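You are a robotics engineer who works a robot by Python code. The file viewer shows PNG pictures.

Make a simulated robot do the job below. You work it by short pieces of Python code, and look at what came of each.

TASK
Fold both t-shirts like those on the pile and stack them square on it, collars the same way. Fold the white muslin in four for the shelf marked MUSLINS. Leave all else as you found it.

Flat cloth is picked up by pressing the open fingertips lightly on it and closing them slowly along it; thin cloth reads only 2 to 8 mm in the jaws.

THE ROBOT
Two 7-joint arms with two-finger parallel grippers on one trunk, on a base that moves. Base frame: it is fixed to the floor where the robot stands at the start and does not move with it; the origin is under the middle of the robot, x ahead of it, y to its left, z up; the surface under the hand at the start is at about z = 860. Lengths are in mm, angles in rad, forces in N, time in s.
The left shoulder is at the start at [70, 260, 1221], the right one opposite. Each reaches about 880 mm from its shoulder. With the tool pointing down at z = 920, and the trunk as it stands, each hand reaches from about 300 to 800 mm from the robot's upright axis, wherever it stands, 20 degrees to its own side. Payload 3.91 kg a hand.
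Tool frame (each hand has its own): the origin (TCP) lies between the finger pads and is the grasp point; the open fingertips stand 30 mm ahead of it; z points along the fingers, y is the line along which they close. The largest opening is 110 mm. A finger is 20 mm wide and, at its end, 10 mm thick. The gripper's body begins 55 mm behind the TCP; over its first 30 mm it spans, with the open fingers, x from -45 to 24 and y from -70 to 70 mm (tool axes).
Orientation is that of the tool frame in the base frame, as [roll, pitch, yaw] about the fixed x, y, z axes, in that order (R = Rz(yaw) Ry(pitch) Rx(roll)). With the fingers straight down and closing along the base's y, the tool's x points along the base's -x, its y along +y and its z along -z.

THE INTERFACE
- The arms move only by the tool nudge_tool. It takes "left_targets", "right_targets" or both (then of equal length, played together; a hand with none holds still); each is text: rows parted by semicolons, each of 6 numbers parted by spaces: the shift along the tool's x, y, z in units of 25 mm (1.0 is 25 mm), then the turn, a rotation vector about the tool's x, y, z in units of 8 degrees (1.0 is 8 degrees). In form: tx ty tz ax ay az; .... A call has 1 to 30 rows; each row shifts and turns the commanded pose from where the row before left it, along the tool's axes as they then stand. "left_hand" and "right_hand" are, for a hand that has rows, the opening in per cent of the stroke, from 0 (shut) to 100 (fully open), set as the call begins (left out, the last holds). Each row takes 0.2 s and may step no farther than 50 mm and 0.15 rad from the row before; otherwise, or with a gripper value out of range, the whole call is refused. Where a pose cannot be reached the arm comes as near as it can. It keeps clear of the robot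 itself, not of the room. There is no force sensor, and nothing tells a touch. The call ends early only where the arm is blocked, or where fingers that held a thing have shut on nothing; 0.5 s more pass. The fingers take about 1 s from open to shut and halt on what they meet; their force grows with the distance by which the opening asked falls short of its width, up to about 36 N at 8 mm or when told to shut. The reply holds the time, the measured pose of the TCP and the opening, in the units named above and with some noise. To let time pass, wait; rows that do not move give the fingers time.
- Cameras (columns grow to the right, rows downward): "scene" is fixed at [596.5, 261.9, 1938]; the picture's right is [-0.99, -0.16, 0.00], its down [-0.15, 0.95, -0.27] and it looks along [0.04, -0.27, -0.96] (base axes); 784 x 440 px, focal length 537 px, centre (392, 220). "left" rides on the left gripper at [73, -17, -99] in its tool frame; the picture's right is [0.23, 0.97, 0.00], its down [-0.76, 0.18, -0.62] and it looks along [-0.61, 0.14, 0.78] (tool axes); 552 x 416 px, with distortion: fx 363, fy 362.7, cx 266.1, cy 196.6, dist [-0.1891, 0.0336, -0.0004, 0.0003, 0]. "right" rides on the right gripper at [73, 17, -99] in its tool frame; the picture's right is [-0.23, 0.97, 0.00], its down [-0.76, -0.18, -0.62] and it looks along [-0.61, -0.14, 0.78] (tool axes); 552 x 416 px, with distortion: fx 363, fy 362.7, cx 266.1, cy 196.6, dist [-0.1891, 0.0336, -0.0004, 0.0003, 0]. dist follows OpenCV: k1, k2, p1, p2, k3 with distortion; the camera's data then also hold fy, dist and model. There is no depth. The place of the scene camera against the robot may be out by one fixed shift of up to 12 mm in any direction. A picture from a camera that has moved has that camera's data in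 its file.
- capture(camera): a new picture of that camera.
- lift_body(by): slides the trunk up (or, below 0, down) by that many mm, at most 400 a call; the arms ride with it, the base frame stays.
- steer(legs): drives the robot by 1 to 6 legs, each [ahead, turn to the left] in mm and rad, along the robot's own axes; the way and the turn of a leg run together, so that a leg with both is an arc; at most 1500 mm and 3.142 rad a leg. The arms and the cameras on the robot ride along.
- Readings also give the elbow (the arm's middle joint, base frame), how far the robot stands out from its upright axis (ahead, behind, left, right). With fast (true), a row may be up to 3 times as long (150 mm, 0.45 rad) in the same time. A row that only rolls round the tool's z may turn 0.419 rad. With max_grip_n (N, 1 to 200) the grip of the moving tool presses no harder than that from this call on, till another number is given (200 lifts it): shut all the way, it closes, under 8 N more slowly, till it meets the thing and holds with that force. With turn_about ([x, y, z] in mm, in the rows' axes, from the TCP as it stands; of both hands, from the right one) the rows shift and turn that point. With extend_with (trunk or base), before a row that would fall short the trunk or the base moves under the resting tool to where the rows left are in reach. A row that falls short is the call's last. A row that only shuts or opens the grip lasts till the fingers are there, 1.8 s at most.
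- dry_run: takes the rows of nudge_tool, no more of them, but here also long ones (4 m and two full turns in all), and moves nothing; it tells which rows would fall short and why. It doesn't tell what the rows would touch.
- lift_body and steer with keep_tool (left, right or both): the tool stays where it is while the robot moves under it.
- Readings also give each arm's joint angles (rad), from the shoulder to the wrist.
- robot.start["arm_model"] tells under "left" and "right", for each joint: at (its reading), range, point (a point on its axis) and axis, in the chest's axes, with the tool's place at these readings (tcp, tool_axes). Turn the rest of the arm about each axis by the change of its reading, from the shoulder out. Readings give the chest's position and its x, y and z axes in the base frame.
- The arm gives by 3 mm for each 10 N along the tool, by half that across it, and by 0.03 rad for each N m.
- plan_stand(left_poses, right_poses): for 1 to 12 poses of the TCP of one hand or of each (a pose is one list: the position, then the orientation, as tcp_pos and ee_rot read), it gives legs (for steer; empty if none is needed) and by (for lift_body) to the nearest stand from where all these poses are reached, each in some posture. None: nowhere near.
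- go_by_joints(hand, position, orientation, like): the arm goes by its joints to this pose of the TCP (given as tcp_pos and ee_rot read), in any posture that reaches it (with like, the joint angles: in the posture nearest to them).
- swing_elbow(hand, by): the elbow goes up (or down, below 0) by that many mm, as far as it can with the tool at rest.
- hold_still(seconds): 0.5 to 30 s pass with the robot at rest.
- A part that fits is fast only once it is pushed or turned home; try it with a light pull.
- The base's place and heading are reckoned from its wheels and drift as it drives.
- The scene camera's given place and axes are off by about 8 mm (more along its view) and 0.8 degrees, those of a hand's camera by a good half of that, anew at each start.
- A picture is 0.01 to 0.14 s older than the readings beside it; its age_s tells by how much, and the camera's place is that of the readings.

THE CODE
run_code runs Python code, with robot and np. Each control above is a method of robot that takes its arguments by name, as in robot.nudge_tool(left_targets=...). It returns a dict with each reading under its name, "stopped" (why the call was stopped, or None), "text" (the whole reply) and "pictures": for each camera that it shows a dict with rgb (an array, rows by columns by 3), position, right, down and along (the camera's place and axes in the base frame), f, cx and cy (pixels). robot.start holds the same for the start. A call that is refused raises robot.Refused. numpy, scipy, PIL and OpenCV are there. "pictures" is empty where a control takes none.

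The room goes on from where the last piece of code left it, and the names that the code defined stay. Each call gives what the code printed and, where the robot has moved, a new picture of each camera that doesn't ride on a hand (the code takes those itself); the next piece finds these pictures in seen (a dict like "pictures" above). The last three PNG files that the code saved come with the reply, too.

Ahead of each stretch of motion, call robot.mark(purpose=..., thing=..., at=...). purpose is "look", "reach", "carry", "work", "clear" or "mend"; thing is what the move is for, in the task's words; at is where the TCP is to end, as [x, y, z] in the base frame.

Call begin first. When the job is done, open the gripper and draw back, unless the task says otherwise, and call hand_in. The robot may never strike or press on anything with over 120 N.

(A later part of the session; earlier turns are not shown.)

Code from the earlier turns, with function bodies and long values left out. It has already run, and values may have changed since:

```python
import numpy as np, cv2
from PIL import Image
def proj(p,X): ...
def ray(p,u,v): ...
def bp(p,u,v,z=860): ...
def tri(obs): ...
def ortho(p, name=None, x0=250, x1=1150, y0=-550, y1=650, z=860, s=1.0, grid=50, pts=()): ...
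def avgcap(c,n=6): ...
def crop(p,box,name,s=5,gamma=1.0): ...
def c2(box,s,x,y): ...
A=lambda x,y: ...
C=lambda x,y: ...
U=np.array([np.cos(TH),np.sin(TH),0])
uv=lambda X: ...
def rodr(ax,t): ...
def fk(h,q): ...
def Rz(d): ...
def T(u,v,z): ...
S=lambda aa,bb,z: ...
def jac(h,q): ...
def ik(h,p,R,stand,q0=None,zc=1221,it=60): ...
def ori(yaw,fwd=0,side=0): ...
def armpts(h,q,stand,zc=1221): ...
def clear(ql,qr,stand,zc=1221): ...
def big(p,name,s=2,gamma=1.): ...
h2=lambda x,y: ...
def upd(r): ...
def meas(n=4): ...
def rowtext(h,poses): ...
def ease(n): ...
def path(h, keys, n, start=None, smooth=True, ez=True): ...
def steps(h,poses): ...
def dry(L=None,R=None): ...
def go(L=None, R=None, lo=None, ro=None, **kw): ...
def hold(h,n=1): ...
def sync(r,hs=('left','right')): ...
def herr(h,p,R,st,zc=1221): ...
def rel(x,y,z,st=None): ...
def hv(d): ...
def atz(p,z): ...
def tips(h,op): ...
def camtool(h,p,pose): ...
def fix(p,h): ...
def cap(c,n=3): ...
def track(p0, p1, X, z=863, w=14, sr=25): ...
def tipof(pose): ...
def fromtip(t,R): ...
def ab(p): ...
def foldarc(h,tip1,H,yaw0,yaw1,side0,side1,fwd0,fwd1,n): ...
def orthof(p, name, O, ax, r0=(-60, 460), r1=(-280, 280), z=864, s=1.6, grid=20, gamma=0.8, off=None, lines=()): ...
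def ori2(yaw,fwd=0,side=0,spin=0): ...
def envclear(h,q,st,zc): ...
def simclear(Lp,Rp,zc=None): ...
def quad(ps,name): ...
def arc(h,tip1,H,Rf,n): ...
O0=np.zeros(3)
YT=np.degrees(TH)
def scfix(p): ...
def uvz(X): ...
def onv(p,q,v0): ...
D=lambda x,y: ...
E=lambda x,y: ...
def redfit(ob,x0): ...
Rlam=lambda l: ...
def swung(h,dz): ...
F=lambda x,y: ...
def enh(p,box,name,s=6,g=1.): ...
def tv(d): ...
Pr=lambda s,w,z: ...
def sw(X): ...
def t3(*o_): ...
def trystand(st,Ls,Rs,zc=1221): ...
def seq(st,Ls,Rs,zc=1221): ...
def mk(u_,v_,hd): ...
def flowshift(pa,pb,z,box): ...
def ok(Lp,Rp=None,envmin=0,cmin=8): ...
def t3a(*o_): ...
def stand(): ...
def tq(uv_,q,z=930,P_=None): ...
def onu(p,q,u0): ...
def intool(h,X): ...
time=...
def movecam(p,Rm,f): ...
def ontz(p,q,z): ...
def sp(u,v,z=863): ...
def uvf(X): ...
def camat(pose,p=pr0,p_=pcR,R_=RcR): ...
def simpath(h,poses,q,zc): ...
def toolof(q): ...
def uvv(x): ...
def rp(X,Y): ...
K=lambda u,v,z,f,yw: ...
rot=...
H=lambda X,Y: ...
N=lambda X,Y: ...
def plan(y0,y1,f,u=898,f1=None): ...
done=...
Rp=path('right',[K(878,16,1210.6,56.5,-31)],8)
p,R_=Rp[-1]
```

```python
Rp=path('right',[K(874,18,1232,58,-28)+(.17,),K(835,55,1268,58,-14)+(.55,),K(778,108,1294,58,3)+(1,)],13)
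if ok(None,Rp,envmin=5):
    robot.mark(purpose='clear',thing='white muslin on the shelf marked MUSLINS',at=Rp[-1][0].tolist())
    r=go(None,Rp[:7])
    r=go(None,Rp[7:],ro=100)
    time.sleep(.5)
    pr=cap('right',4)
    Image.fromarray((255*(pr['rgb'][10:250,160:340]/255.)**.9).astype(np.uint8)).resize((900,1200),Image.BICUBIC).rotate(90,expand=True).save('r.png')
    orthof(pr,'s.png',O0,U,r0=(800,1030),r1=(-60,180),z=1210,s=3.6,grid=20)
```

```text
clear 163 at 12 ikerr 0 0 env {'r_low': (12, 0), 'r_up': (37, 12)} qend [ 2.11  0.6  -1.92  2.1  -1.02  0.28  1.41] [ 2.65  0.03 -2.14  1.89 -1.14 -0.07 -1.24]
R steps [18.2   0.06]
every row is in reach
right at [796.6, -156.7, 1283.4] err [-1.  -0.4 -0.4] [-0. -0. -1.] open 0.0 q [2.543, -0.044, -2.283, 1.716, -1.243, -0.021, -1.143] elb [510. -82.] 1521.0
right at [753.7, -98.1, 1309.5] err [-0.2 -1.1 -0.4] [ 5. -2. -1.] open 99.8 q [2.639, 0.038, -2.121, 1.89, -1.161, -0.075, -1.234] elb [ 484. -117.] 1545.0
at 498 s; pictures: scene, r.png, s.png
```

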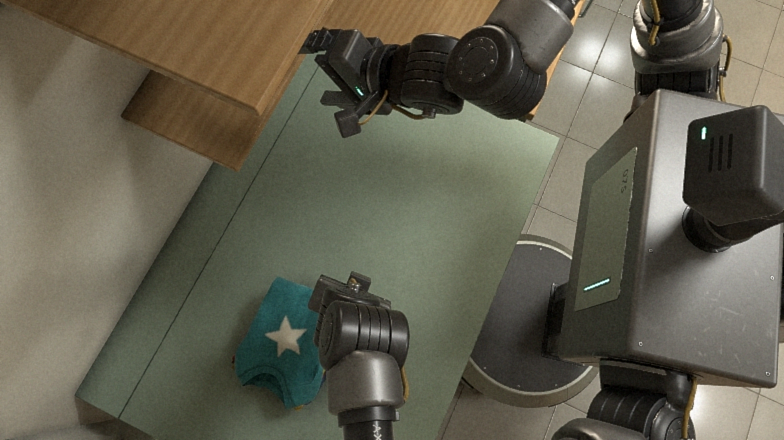

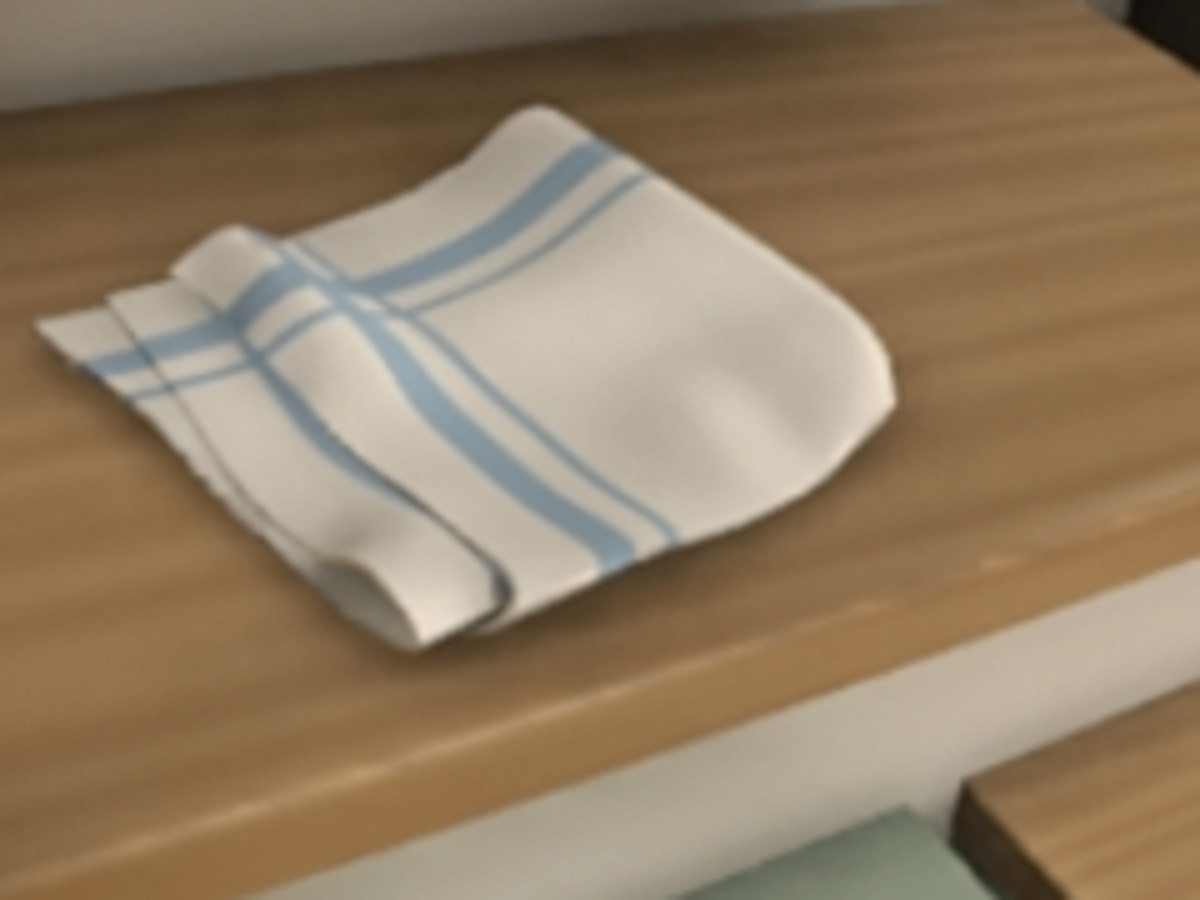

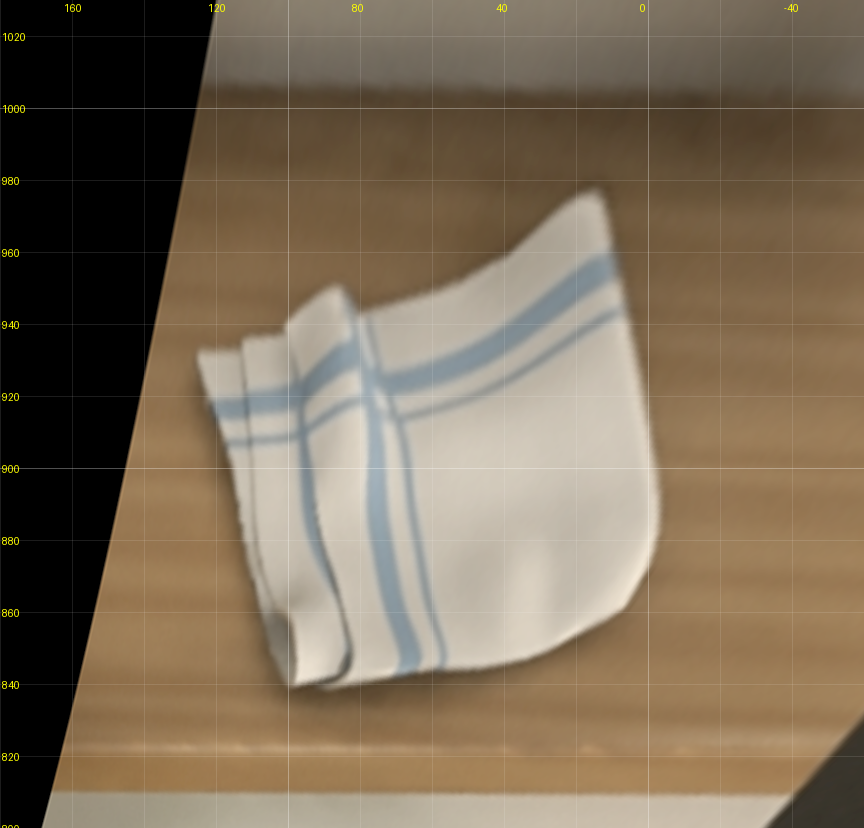

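```python
Rp=path('right',[K(690,70,1260,50,3)],8)
Lp=path('left',[fromtip(T(535,300,1110),ori2(YT+5,5,-12,90))],8)
if ok(Lp,Rp,envmin=15):
    robot.mark(purpose='clear',thing='both hands, away from the pile and the shelf',at=Rp[-1][0].tolist())
    r=go(Lp,Rp,lo=100)
    r=robot.hold_still(seconds=2)
    ps=cap('scene',5); pr=cap('right',3); pl=cap('left',3)
    orthof(ps,'s.png',O0,U,r0=(540,840),r1=(280,620),z=950,s=3,grid=20)
    big(ps,'l.png',2); rot(pr,'r.png')
```

```text
clear 146 at 7 ikerr 0 0 env {'r_up': (39, 0)} qend [ 2.27  0.6  -1.82  2.3  -1.07  0.43  1.68] [ 2.73  0.11 -2.01  2.19 -1.18  0.07 -1.03]
L steps [14.41  0.01]
R steps [15.48  0.02]
every row is in reach
left at [593.2, 154.6, 1139.0] err [-0.9  0.8 -0.2] [ 4. -6.  5.] open 99.8 q [2.278, 0.597, -1.822, 2.307, -1.065, 0.426, 1.688] elb [396. 577.] 1429.0
right at [661.1, -111.8, 1278.6] err [-0.3 -1.  -0.7] [ 4. -1.  2.] open 99.8 q [2.721, 0.12, -1.997, 2.194, -1.199, 0.063, -1.026] elb [ 461. -151.] 1562.0
at 502 s; pictures: scene, s.png, l.png, r.png
```

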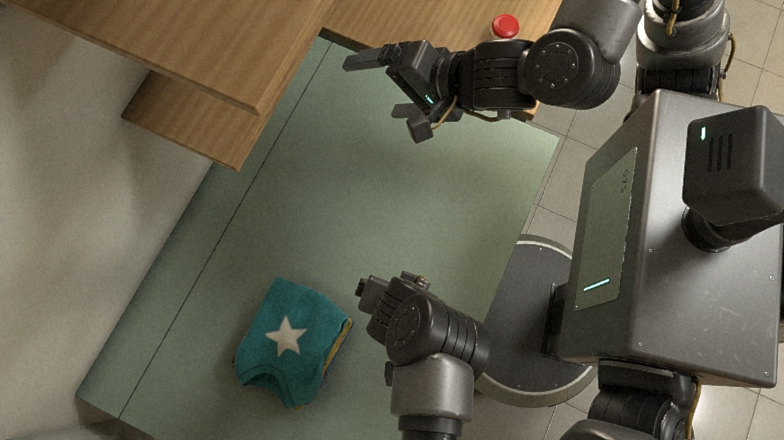

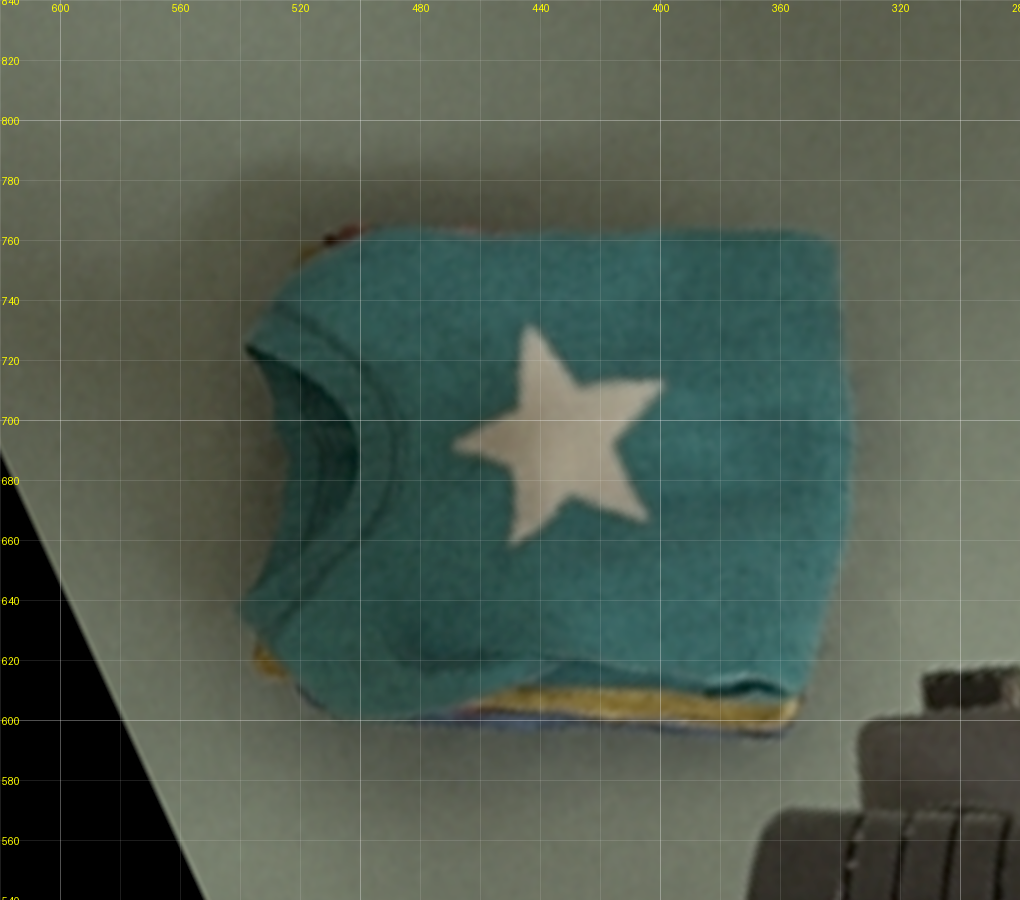

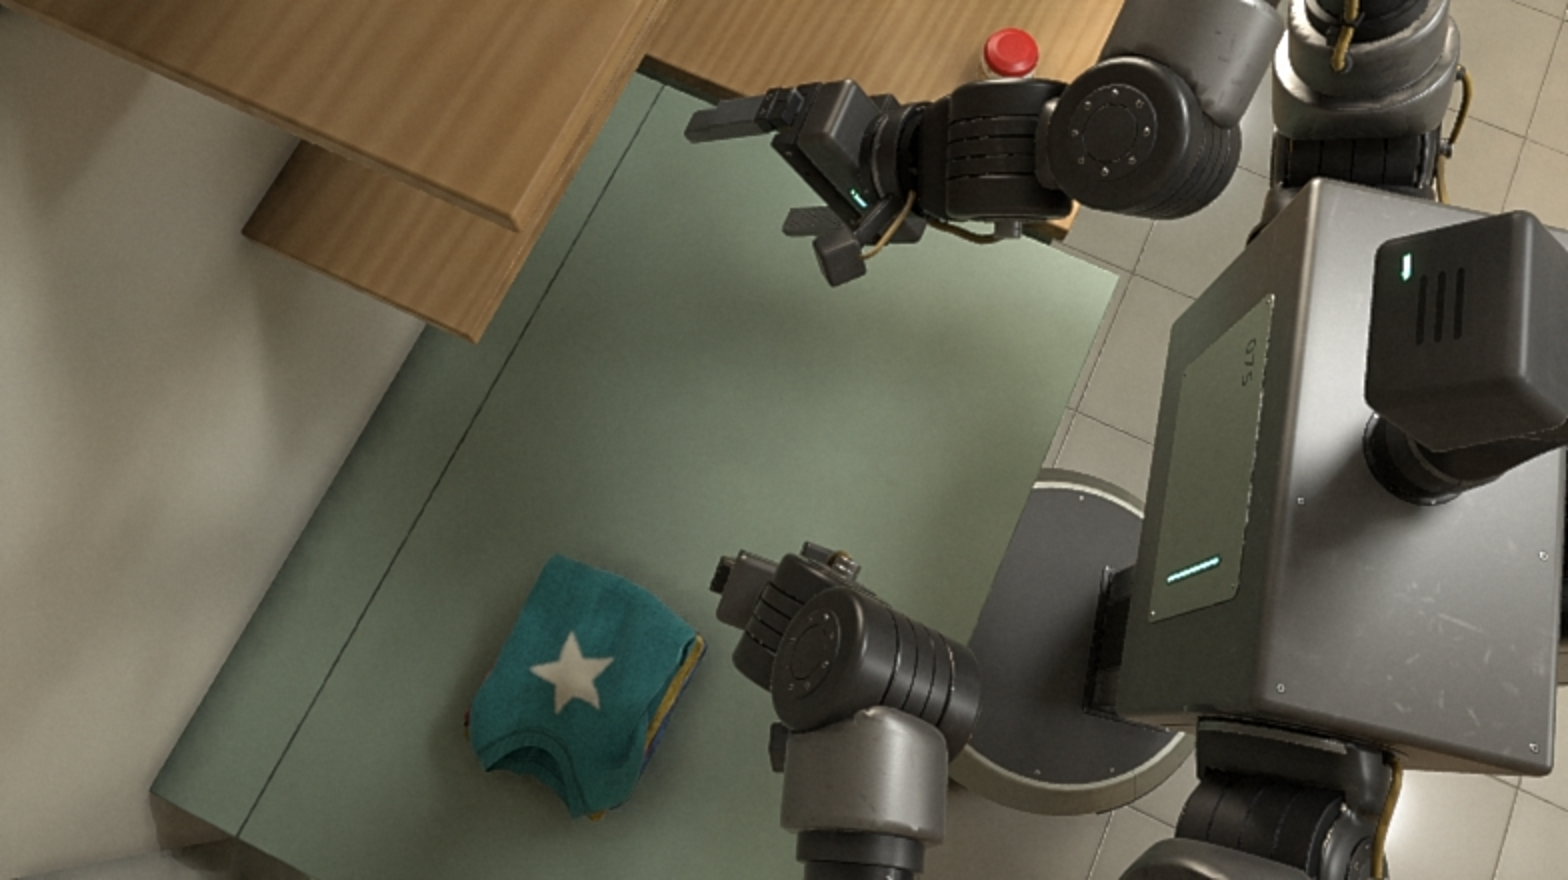

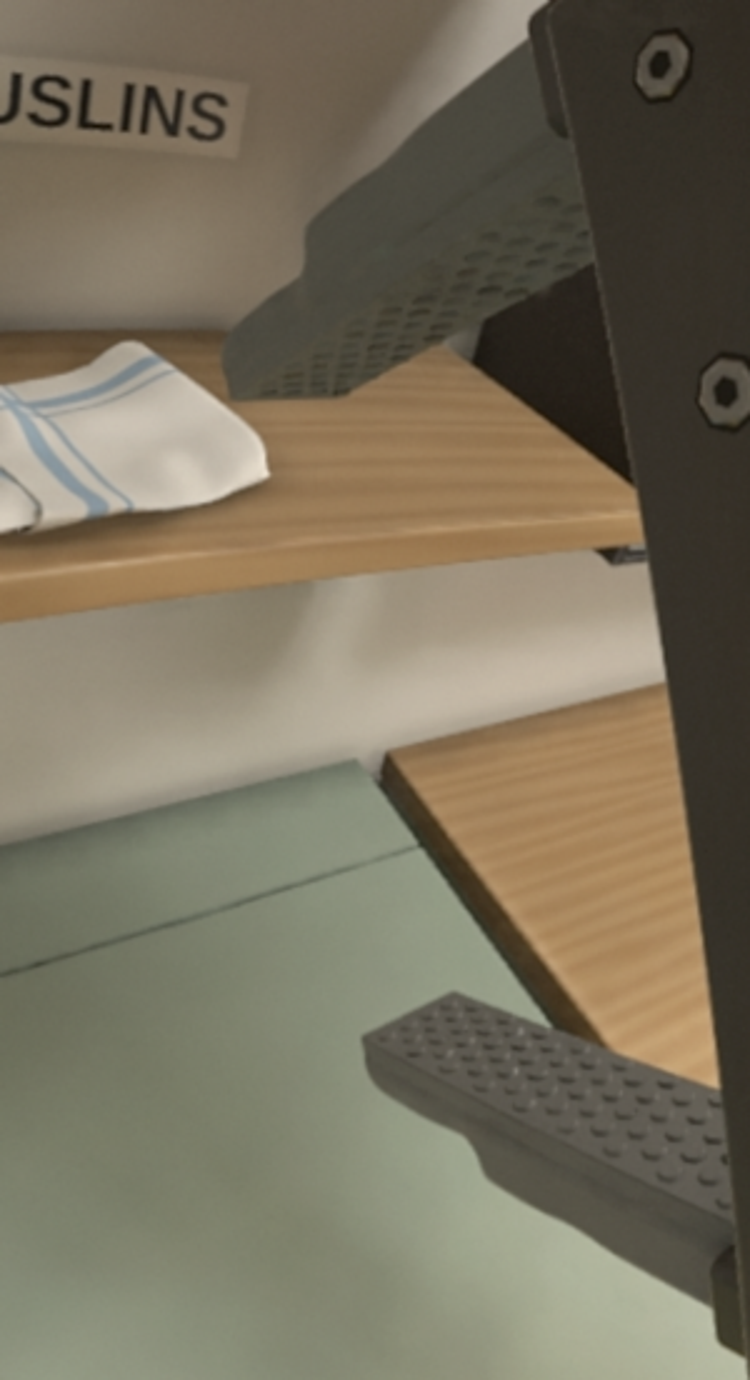

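Request:
hand_in()

```text
Handed in.
```

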